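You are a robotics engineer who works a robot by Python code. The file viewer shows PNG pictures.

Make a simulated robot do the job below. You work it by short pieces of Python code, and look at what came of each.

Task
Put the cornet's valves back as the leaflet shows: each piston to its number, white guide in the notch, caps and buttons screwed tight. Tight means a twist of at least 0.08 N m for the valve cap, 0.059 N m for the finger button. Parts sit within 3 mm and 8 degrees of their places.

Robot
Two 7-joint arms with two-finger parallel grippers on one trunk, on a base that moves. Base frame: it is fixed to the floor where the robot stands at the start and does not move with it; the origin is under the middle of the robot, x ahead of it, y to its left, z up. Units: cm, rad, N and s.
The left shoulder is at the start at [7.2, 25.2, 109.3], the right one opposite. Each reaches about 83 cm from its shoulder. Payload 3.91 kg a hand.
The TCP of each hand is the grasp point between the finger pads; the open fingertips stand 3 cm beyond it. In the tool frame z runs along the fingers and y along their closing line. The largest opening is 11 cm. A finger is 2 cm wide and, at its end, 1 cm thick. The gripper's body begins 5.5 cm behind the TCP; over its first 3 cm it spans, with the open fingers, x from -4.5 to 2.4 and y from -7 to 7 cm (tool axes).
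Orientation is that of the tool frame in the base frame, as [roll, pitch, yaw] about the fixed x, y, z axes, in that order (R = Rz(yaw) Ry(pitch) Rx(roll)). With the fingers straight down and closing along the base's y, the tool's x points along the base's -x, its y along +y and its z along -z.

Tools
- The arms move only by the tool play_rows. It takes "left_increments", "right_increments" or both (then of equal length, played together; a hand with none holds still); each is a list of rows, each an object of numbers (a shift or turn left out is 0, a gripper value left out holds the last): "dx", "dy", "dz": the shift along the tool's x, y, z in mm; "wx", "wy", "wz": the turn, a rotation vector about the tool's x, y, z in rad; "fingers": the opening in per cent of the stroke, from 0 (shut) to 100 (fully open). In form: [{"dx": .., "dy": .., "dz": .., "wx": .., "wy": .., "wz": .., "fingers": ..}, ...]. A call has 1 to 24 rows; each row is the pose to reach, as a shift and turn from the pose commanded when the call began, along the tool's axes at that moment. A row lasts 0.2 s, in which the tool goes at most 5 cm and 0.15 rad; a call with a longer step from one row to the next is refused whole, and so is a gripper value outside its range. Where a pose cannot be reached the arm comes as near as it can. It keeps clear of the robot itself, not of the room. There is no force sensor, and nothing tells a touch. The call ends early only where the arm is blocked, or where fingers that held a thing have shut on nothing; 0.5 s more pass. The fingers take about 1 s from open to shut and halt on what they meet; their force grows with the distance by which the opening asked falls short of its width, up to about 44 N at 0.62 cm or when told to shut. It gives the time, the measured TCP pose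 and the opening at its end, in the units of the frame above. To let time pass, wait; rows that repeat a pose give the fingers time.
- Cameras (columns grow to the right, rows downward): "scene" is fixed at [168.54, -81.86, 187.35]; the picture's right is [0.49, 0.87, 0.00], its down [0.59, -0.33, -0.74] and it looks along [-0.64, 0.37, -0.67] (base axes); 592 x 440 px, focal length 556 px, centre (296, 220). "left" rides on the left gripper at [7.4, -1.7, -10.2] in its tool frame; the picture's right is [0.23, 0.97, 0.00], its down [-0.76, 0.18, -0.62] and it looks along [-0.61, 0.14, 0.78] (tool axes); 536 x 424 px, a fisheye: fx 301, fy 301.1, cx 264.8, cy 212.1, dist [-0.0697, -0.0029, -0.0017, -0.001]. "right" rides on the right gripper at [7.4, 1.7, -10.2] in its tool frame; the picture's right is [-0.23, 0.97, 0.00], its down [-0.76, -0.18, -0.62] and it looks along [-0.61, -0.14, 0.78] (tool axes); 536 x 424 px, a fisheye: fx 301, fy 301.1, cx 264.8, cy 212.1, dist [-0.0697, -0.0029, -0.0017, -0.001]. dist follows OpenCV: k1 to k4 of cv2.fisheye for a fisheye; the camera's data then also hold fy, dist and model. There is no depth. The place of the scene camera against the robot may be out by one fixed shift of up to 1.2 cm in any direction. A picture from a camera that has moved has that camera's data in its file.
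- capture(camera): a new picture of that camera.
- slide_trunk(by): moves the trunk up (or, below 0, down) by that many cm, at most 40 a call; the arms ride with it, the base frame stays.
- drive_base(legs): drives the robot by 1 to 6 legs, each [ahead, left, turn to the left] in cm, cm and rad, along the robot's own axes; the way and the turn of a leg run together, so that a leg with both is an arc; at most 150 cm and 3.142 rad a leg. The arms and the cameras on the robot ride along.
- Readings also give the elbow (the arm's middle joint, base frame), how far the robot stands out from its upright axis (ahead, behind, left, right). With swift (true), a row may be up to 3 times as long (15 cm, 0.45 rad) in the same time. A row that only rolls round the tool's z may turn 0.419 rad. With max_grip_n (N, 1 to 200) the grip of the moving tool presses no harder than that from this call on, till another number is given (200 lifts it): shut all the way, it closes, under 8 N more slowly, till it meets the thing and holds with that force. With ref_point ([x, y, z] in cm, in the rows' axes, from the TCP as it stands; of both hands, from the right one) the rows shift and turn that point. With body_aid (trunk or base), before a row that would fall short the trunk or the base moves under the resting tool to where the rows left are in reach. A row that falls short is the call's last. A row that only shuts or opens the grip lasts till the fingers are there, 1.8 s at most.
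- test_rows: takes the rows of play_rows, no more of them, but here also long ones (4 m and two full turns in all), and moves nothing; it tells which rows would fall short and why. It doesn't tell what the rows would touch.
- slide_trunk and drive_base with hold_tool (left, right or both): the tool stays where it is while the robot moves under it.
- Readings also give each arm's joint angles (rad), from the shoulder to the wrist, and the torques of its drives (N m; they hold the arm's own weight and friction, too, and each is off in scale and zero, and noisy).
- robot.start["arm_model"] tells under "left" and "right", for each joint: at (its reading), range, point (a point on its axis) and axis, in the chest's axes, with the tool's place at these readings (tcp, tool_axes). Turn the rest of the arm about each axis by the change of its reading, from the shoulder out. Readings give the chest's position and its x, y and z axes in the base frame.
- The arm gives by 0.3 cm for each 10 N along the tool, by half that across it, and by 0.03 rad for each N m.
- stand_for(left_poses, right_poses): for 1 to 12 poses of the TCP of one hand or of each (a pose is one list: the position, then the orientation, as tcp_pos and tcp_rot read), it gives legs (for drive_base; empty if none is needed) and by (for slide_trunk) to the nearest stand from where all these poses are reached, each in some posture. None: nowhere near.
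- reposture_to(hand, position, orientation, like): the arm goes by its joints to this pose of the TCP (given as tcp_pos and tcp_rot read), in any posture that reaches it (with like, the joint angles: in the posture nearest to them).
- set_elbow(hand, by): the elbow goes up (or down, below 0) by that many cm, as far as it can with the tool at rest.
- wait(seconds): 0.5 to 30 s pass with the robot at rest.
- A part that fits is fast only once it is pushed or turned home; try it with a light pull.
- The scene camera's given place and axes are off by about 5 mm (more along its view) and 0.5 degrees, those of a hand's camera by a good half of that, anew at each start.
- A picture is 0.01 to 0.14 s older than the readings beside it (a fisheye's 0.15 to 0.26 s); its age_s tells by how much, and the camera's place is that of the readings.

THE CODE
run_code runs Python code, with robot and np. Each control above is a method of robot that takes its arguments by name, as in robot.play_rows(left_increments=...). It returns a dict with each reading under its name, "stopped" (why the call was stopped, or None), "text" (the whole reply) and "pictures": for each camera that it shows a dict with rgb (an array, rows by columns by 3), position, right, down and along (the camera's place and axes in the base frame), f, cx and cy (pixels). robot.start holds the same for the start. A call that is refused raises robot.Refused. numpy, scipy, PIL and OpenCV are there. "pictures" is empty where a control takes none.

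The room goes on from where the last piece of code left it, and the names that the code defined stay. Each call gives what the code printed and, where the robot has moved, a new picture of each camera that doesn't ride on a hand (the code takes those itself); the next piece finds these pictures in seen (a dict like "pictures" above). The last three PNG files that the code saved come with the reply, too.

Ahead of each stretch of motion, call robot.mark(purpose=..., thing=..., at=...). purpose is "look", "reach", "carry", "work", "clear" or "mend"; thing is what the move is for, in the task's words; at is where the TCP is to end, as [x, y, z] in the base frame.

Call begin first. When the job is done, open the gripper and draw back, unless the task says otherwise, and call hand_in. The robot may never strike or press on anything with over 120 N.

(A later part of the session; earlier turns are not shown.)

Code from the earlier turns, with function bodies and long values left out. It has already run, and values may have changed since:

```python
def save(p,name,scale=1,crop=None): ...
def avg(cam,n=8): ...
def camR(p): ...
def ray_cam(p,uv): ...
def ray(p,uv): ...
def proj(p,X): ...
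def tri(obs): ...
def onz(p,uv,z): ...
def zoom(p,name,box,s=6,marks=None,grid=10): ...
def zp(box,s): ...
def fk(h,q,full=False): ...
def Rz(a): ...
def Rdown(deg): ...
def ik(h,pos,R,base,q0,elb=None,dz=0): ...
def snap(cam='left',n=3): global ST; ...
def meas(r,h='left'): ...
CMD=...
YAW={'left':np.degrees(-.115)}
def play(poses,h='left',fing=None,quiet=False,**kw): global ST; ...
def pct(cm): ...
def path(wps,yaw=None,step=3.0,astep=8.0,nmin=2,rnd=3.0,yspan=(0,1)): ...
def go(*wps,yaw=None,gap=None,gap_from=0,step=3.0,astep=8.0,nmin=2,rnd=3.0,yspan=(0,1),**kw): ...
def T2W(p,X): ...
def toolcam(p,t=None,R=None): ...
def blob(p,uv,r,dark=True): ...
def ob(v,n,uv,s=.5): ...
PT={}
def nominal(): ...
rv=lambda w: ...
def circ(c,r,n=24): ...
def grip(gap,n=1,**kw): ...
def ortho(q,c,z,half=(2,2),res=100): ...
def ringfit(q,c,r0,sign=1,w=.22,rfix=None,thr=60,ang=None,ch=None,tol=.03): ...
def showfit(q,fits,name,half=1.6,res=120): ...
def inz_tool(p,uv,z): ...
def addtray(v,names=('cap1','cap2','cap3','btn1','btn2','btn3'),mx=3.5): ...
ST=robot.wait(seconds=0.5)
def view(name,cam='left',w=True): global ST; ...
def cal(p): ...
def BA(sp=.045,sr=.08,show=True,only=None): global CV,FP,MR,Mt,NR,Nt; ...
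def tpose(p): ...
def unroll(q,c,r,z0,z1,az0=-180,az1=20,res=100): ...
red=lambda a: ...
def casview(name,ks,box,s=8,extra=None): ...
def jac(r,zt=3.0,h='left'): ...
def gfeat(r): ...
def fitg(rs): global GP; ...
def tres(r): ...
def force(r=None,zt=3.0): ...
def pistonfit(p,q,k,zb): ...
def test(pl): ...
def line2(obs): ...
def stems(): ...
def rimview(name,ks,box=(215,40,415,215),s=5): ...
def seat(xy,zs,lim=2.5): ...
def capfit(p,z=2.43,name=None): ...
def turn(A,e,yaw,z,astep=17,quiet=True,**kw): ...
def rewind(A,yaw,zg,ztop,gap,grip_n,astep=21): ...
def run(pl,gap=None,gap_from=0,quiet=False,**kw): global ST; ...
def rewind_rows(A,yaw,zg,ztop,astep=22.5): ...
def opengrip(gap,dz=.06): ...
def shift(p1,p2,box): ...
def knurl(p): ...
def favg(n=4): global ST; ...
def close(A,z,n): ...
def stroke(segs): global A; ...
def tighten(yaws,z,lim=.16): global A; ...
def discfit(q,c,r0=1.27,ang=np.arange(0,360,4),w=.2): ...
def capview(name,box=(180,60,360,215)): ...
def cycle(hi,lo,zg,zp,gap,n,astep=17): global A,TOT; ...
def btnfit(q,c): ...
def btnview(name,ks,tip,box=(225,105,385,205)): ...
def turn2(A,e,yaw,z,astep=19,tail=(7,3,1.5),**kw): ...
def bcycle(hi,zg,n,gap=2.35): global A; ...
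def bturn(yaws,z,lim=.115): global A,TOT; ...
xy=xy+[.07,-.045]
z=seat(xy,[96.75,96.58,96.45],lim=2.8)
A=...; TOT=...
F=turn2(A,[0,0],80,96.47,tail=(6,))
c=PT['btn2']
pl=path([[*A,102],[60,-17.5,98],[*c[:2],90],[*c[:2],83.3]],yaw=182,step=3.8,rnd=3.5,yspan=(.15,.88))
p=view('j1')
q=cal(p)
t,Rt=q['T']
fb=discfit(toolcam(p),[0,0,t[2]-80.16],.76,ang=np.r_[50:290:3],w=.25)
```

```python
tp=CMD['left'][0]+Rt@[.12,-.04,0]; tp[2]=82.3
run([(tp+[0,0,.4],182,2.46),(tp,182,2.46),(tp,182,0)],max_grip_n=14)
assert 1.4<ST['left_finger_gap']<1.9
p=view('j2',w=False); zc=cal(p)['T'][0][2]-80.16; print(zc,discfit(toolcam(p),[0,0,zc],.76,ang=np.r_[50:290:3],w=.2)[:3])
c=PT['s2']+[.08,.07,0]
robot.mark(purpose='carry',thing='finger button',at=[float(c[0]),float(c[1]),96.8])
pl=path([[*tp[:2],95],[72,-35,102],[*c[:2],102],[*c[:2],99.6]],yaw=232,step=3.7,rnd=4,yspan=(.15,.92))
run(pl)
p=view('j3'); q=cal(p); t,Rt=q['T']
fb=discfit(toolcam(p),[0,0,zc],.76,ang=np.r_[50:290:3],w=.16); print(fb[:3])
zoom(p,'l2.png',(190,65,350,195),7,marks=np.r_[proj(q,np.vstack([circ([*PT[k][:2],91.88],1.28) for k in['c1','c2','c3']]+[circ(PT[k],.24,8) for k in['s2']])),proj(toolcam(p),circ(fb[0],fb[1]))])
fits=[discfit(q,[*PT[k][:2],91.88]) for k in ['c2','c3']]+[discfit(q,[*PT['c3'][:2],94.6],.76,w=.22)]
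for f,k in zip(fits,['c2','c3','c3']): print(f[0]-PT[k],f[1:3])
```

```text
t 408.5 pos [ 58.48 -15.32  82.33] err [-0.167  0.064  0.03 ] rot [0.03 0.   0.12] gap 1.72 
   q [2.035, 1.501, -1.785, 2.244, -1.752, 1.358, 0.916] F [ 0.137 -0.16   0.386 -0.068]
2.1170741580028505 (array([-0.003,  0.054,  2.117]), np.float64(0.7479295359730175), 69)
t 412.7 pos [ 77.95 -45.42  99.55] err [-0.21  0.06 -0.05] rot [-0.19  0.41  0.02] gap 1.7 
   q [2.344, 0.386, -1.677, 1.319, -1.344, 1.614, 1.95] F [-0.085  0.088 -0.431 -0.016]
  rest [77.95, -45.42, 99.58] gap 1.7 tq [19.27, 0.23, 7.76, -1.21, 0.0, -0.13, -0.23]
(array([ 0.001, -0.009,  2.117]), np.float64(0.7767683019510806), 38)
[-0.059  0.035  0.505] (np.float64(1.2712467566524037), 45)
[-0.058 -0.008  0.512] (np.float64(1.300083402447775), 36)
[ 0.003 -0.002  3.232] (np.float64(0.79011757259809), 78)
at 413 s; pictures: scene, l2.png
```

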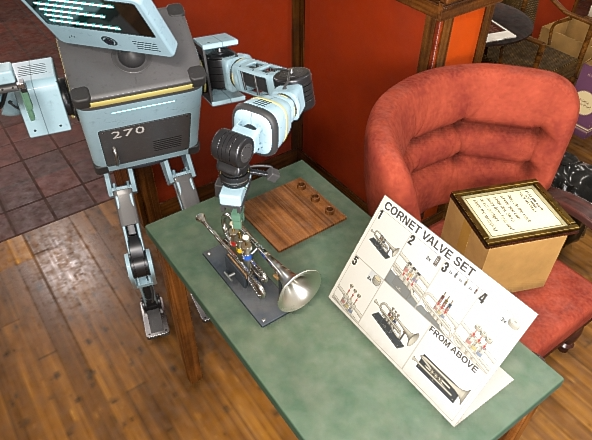

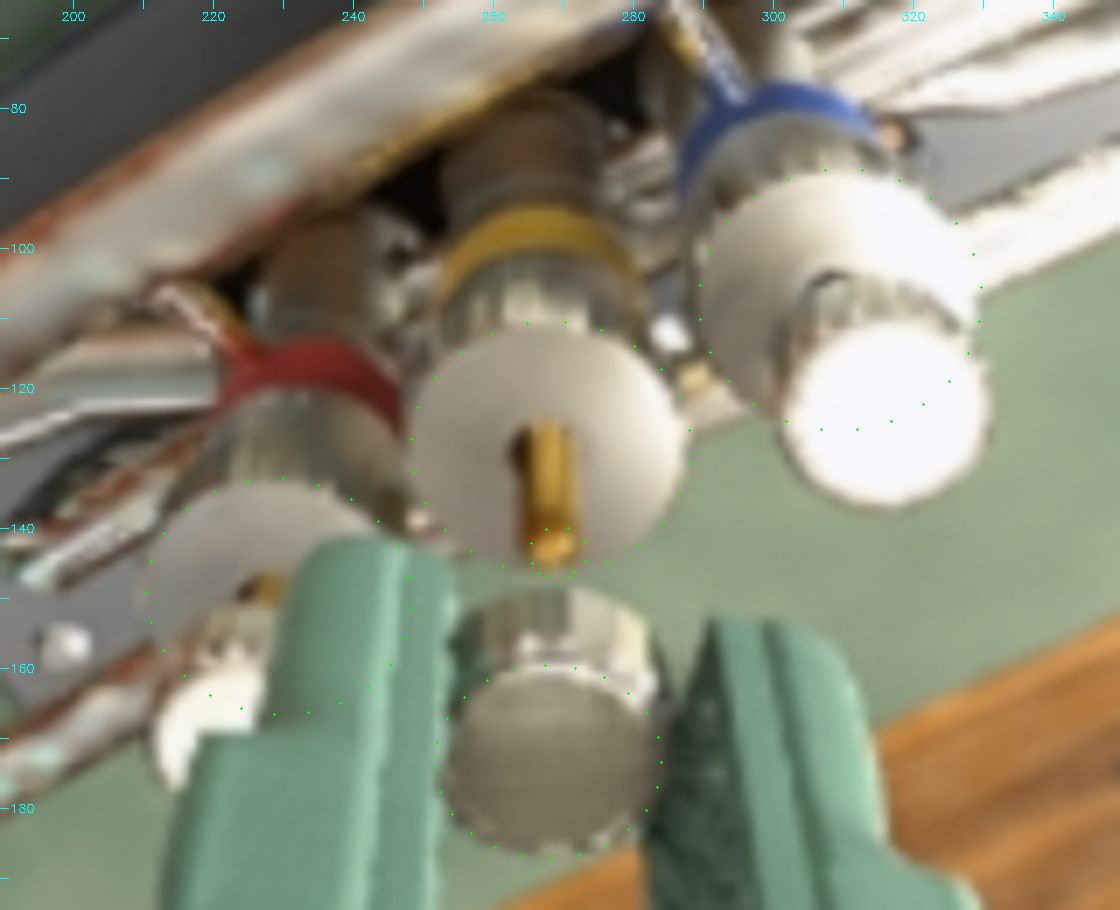

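```python
J3=zp((190,65),7)
KD={k:f[0].copy() for k,f in zip(['c2','c3'],fits)}; B3=fits[2][0].copy()
TIP={'s2':onz(q,J3(551,545),93.97)}
eb=np.array([0.01,.02,3.35]); o=TIP['s2']-(t+Rt@eb); print(o)
xy=CMD['left'][0][:2]+o[:2]*.8
go([*xy,99],[*xy,97.7],step=.7,rnd=.3)
p,q,o=btnview('j4',['c2','c3'],'s2',box=(190,75,350,205))
f=discfit(q,B3,.78,w=.22); print(f[0]-B3,f[1:3], TIP['s2']-(q['T'][0]-(f[0]-B3)+q['T'][1]@eb))
```

```text
[ 0.019 -0.001 -2.242]
t 414.4 pos [ 78.11 -45.38  97.65] err [-0.064  0.101 -0.05 ] rot [-0.22  0.36 -0.09] gap 1.7 
   q [2.314, 0.393, -1.688, 1.337, -1.365, 1.585, 1.957] F [-0.193 -0.17   0.624 -0.041]
  rest [78.11, -45.38, 97.67] gap 1.7 tq [19.28, 0.25, 8.16, -1.29, -0.03, -0.14, -0.22]
c2 [ 0.035 -0.025  0.   ] (np.float64(1.3048864247987835), 33)
c3 [ 0.057 -0.055  0.   ] (np.float64(1.2886746161182003), 33)
true [ 78.087 -45.391  97.69 ] cmd [ 78.174 -45.481  97.7  ] offset [-0.027 -0.048 -0.37 ] F [ 0.13  -0.346 -0.986 -0.015]
[ 0.082 -0.07   0.   ] (np.float64(0.7900251385219309), 59) [ 0.009 -0.077 -0.37 ]
at 415 s; pictures: scene, l2.png
```

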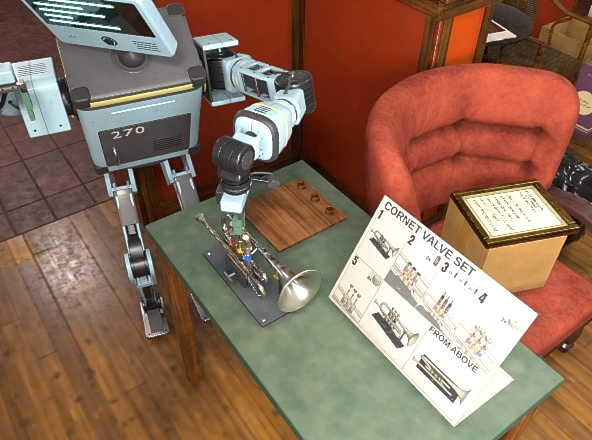

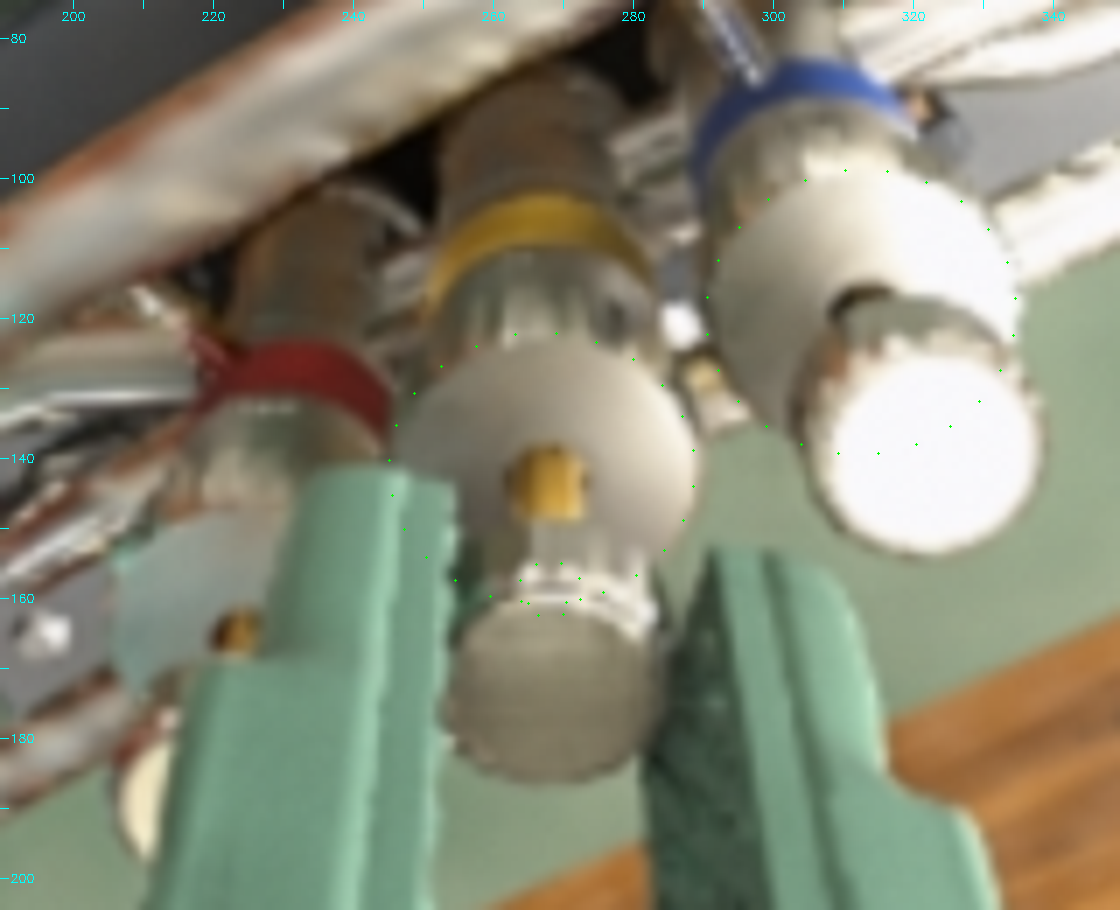

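```python
xy=xy+[-.015,-.05]
go([*xy,97.55],[*xy,97.1],step=.3,rnd=.1,quiet=True); F=force(); print(F); assert F[2]<2.5
z=seat(xy,[96.8,96.65,96.5],lim=2.8)
robot.mark(purpose='work',thing='finger button',at=[78.06,-45.5,96.55])
A=xy.copy(); TOT=92
turn(A,[0,0],140,z,astep=18.5)
def mcycle(zg,n,lo=140):
    global TOT,A
    bcycle(232,zg,n,gap=2.4)
    if lo is None: return
    run([(np.r_[A,zg-.09],224)]+[(np.r_[A,zg-.09],y) for y in np.linspace(224,lo+6,5)[1:]]+[(np.r_[A,zg-.09],lo)],quiet=True); TOT+=232-lo
    F=force(); print('  ',TOT,ST['left_finger_gap'],ST['left_tcp_pos'],F); A=A+F[:2]*.006; return F
for i in range(2): F=mcycle(96.7,16)
p=view('j5',w=False); zoom(p,'l2.png',(180,80,360,250),6)
```

```text
[ 0.009  0.023  0.174 -0.033]
96.8 [78.03, -45.47, 97.07] [-0.497  0.27   3.423 -0.037]
yaw 140 pos [ 78.01 -45.49  97.05] lag [0.14 0.03 0.06] gap 1.7 F [ 0.525  0.026  4.878 -0.013]
grip 1.7 [ 0.201 -0.268 -0.012 -0.007]
   184 1.7 [77.99, -45.45, 96.62] [0.47  0.138 2.372 0.007]
grip 1.71 [-0.145  0.009 -0.168  0.003]
   276 1.71 [78.04, -45.39, 96.54] [-0.423  0.451  2.581  0.026]
at 427 s; pictures: scene, l2.png
```

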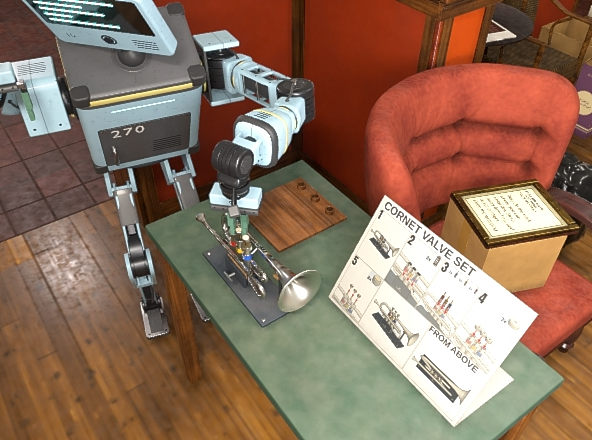

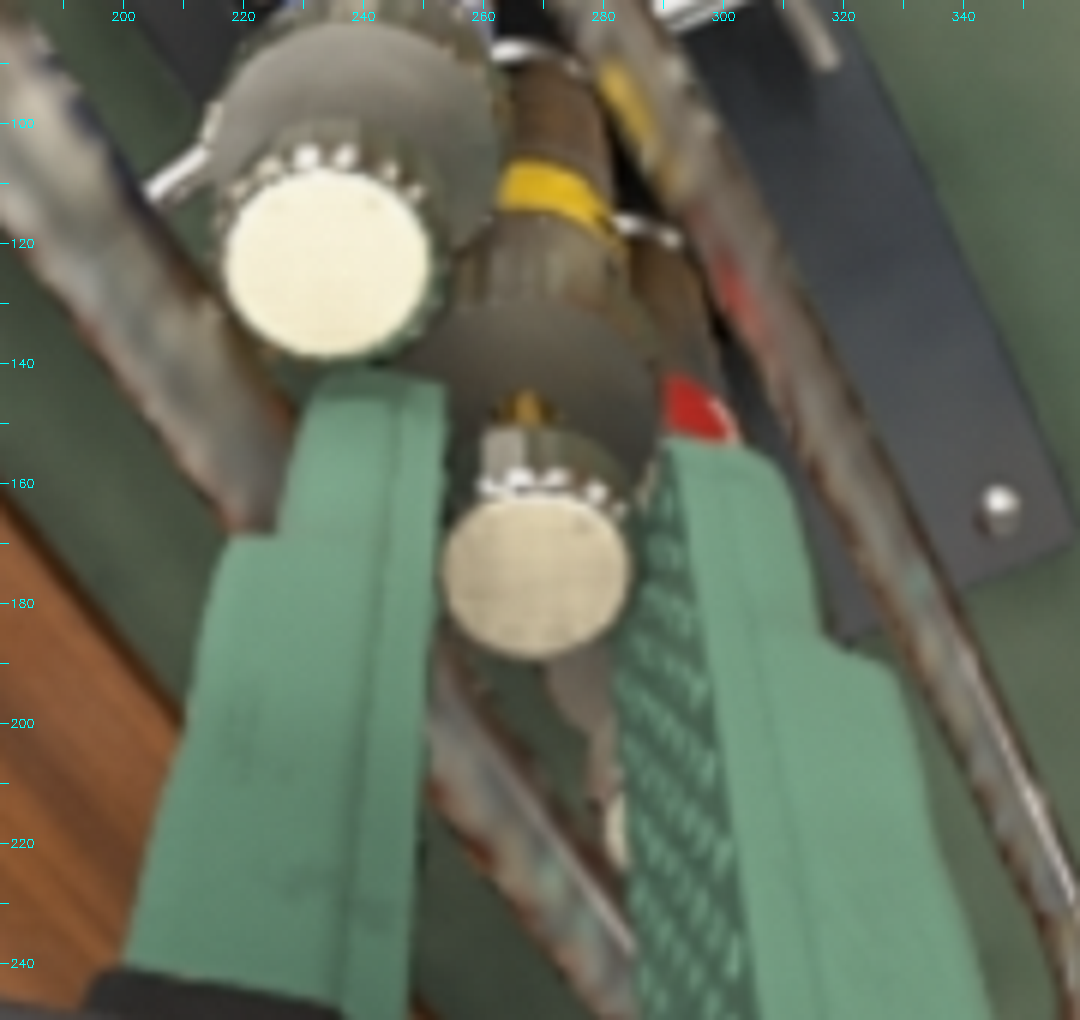

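```python
go([*A,97.05],step=.3,quiet=True); F1=force(); F2=favg(1); print('pull',F1,F2)
go([*A,96.7],step=.3,quiet=True)
assert (F1[2]+F2[2])/2<-1.0
for i in range(8):
    F=mcycle(96.68-.012*i,18)
    if F[3]>.125 or np.linalg.norm(F[:2])>6: break
p=view('j6',w=False); zoom(p,'l2.png',(180,80,360,250),6)
```

```text
[0.043]
pull [-1.237  0.339 -3.383  0.058] [-2.1    0.943 -2.685  0.043]
grip 1.71 [ 0.164 -0.183 -0.647 -0.014]
   368 1.71 [78.13, -45.55, 96.58] [ 0.182 -0.389 -0.538 -0.003]
grip 1.71 [ 0.135 -0.163 -0.063 -0.03 ]
   460 1.69 [78.04, -45.45, 96.64] [ 0.623 -0.351  2.532 -0.001]
grip 1.69 [ 0.047 -0.353  0.033  0.038]
   552 1.69 [78.02, -45.42, 96.61] [-0.045  0.146  2.215  0.012]
grip 1.68 [ 0.247 -0.262  0.098  0.027]
   644 1.67 [78.03, -45.37, 96.64] [ 0.522 -0.449  0.053  0.001]
grip 1.7 [-0.071 -0.222  0.127  0.036]
   736 1.69 [78.17, -45.5, 96.55] [0.111 1.169 2.67  0.012]
grip 1.69 [ 0.274 -0.216 -0.323  0.008]
   828 1.67 [78.09, -45.5, 96.52] [ 0.162 -0.134  0.854  0.022]
grip 1.68 [ 0.053 -0.178  0.293 -0.011]
   920 1.68 [78.04, -45.38, 96.68] [-0.692  0.753  2.577  0.004]
grip 1.66 [-0.056 -0.208  0.387  0.017]
   1012 1.66 [77.98, -45.41, 96.48] [ 0.781 -0.402  0.754  0.031]
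at 464 s; pictures: scene, l2.png
```

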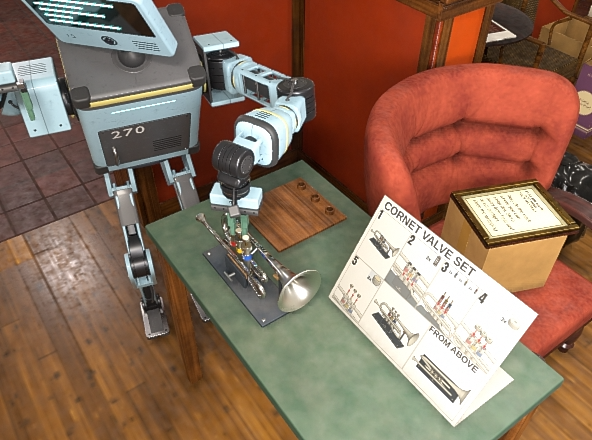

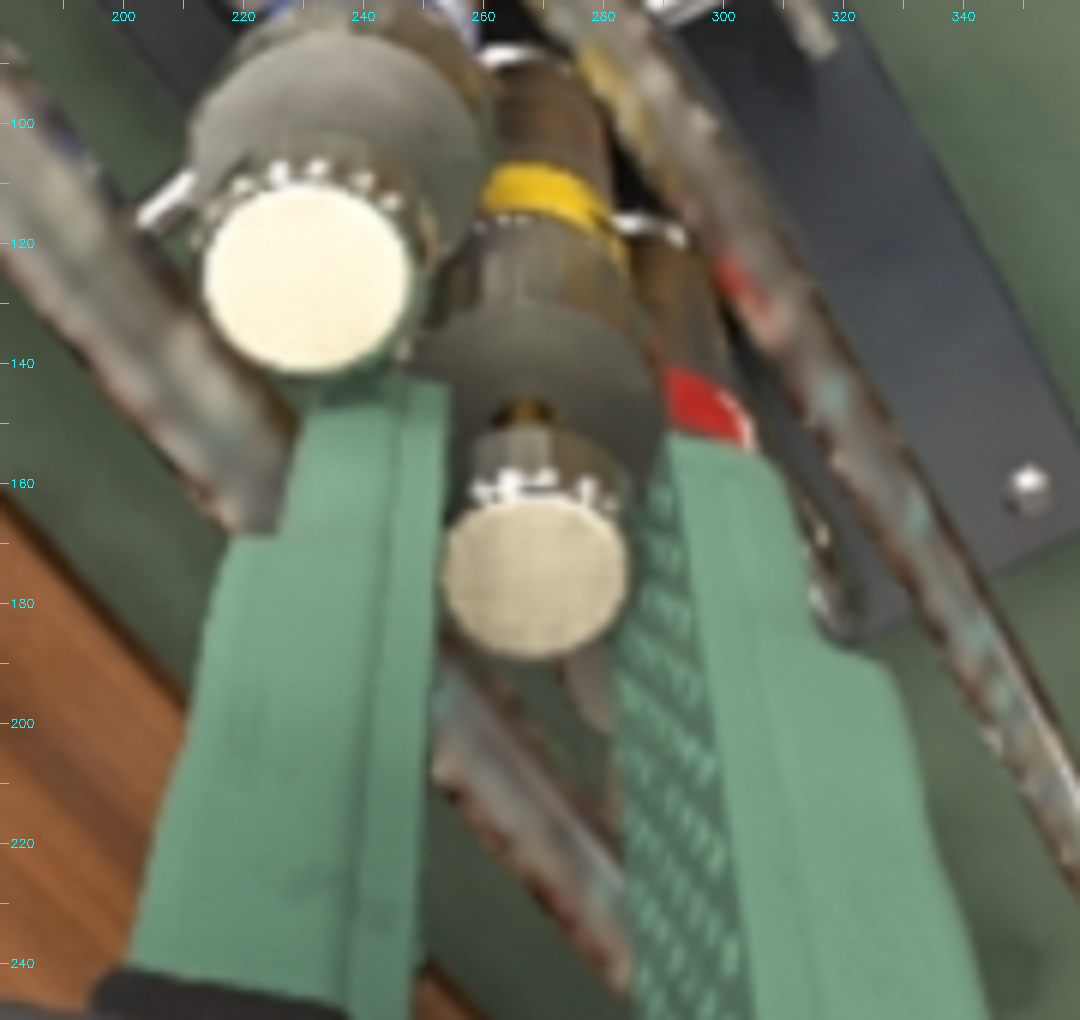

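```python
done=False
for i in range(3):
    mcycle(96.57,22,lo=None)
    for yw in ([185,165,152,140] if i==0 else [220,208,196,184,170,155,140]):
        TOT+=YAW['left']-yw; F=turn2(A,[0,0],yw,96.53 if yw>210 else 96.5,tail=(6,)); A=A+F[:2]*.006
        if F[3]>.15: done=True;break
    if done: break
print(TOT,favg(2))
```

```text
grip 1.62 [ 0.488 -0.338  0.279  0.016]
yaw 185 pos [ 78.06 -45.46  96.51] lag [ 0.26  0.02 -0.19] gap 1.62 F [0.588 1.413 2.453 0.012]
yaw 165 pos [ 78.07 -45.45  96.5 ] lag [0.37 0.14 0.05] gap 1.62 F [0.505 0.173 1.016 0.139]
yaw 152 pos [ 78.07 -45.41  96.5 ] lag [ 0.1  -0.12  0.1 ] gap 1.62 F [ 0.559 -0.747 -0.03   0.132]
yaw 140 pos [ 78.07 -45.41  96.5 ] lag [ 0.04 -0.18  0.35] gap 1.69 F [0.531 1.823 2.23  0.228]
[0.196 0.198]
1104.0 [1.212 2.258 2.355 0.197]
at 471 s; pictures: scene
```

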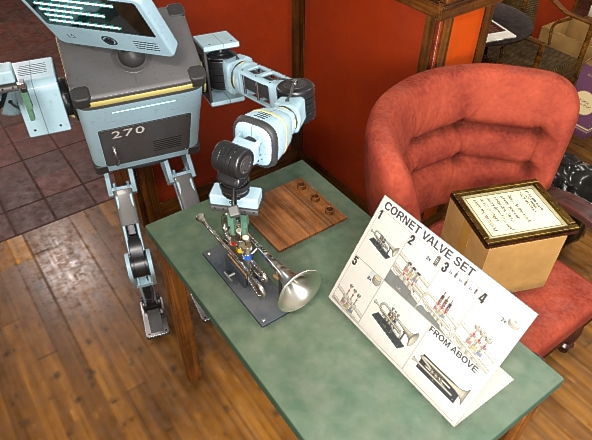

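```python
robot.mark(purpose='clear',thing='finger button',at=[62,-40,112])
opengrip(2.4,.08)
go([*A,102],yaw=112,step=1.6,yspan=(.25,1))
p=view('k1'); q=cal(p); zoom(p,'l2.png',(190,70,350,190),7)
for k in ['c1','c2','c3']:
    f=discfit(q,[*PT[k][:2],94.6],.76,w=.22); g=discfit(q,[*PT[k][:2],91.88]); print(k,'button',f[0]-PT[k],f[1:3],'cap',g[0]-PT[k],g[1:3])
```

```text
open 2.37 [ 0.15  -0.176 -0.32   0.024]
t 473.4 pos [ 78.07 -45.45 102.13] err [-0.123  0.079  0.13 ] rot [-0.2  -0.12 -0.3 ] gap 2.37 
   q [2.304, 0.382, -1.538, 1.304, -1.415, 1.721, -0.14] F [ 0.007 -0.497 -0.709  0.033]
  rest [78.07, -45.44, 102.1] gap 2.37 tq [18.39, 0.13, 7.72, -0.75, 0.0, -0.18, -0.19]
c1 button [ 0.051 -0.038  3.218] (np.float64(0.7763943908804452), 42) cap [0.003 0.012 0.498] (np.float64(1.3093542124800417), 30)
c2 button [ 0.059 -0.059  3.225] (np.float64(0.7502719600346908), 75) cap [ 0.014 -0.012  0.505] (np.float64(1.2842474850874244), 60)
c3 button [ 0.089 -0.046  3.232] (np.float64(0.7734043353468243), 66) cap [ 0.029 -0.008  0.512] (np.float64(1.2796838902214056), 52)
at 474 s; pictures: scene, l2.png
```

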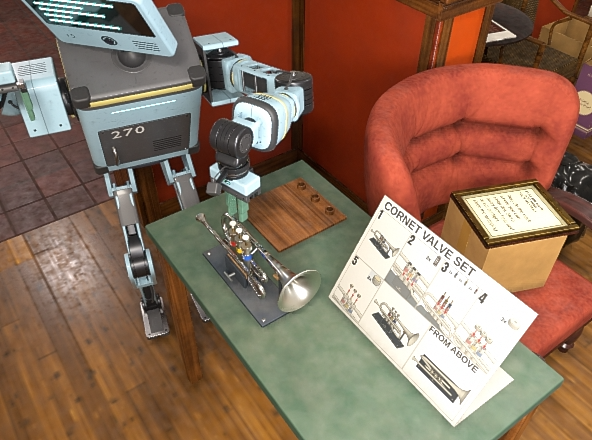

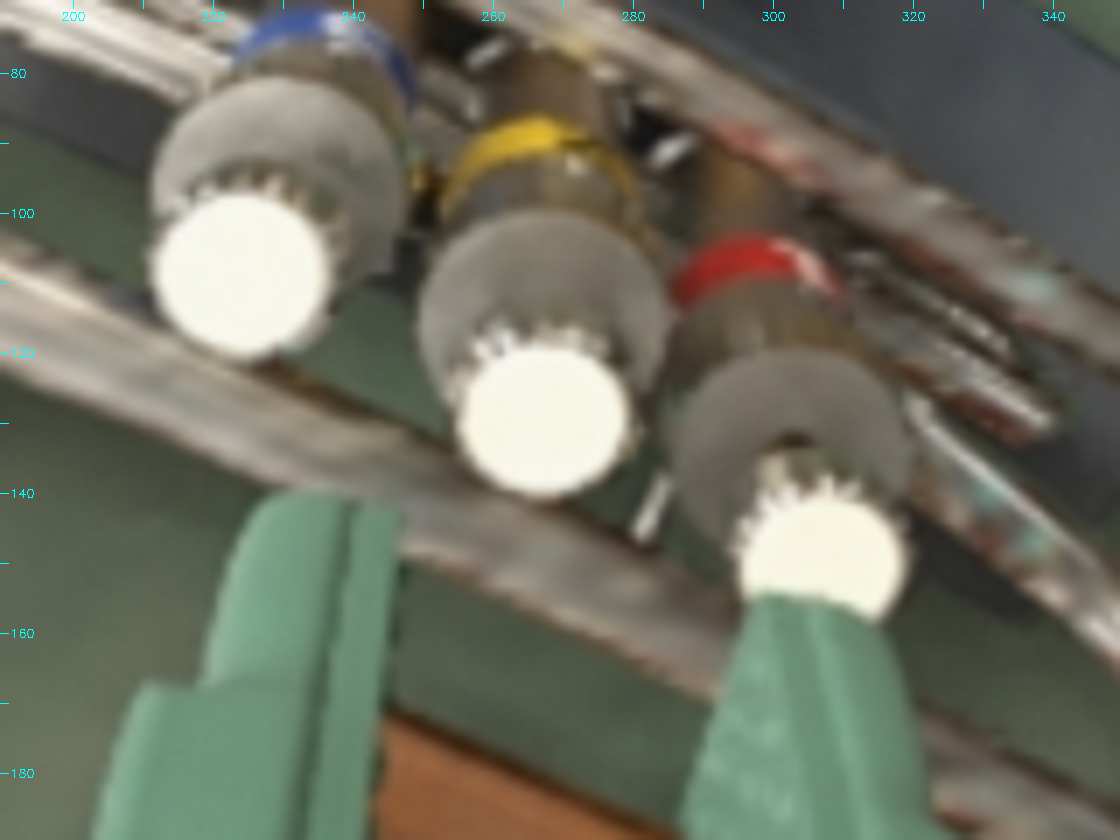

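```python
pl=path([[66,-38,112]],step=3.5); print(test(pl))
robot.mark(purpose='clear',thing='cornet',at=[66,-38,112])
run(pl,gap=11,gap_from=1,max_grip_n=200)
robot.wait(seconds=.5)
S1=avg('scene',3); zoom(S1,'s.png',(185,155,355,335),6)
```

```text
every row is in reach
t 475.8 pos [ 65.83 -37.84 111.96] err [-0.17  0.16 -0.04] rot [ 0.09  0.07 -0.12] gap 10.96 
   q [2.557, 0.688, -1.501, 1.784, -1.136, 1.838, 0.093] F [ 0.28  -0.225  0.617  0.046]
at 476 s; pictures: scene, s.png
```

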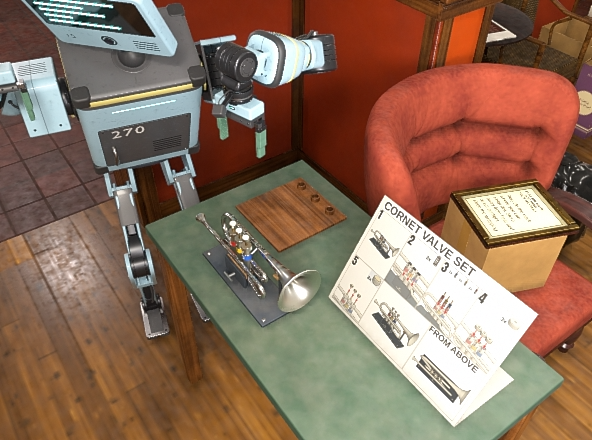

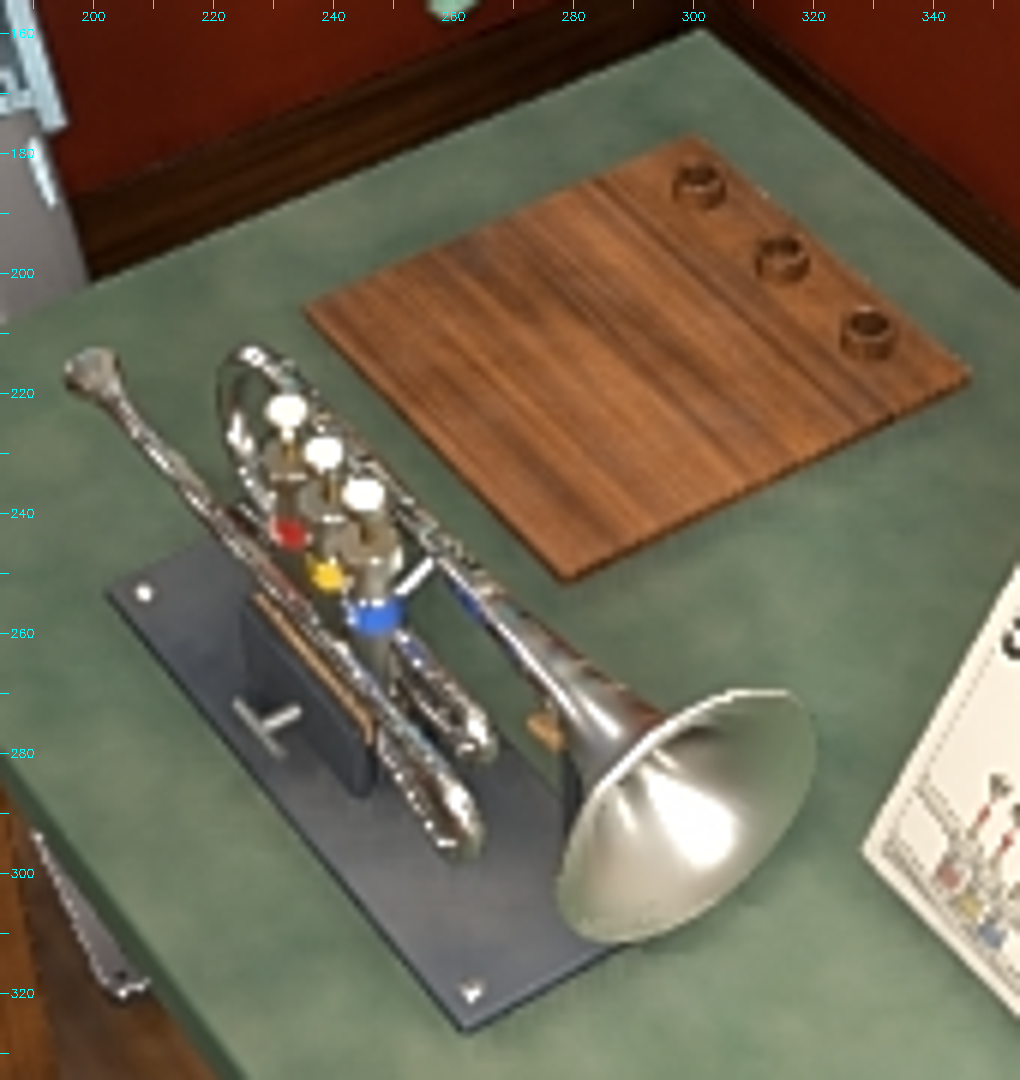

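Request:
hand_in()

```text
Handed in.
```

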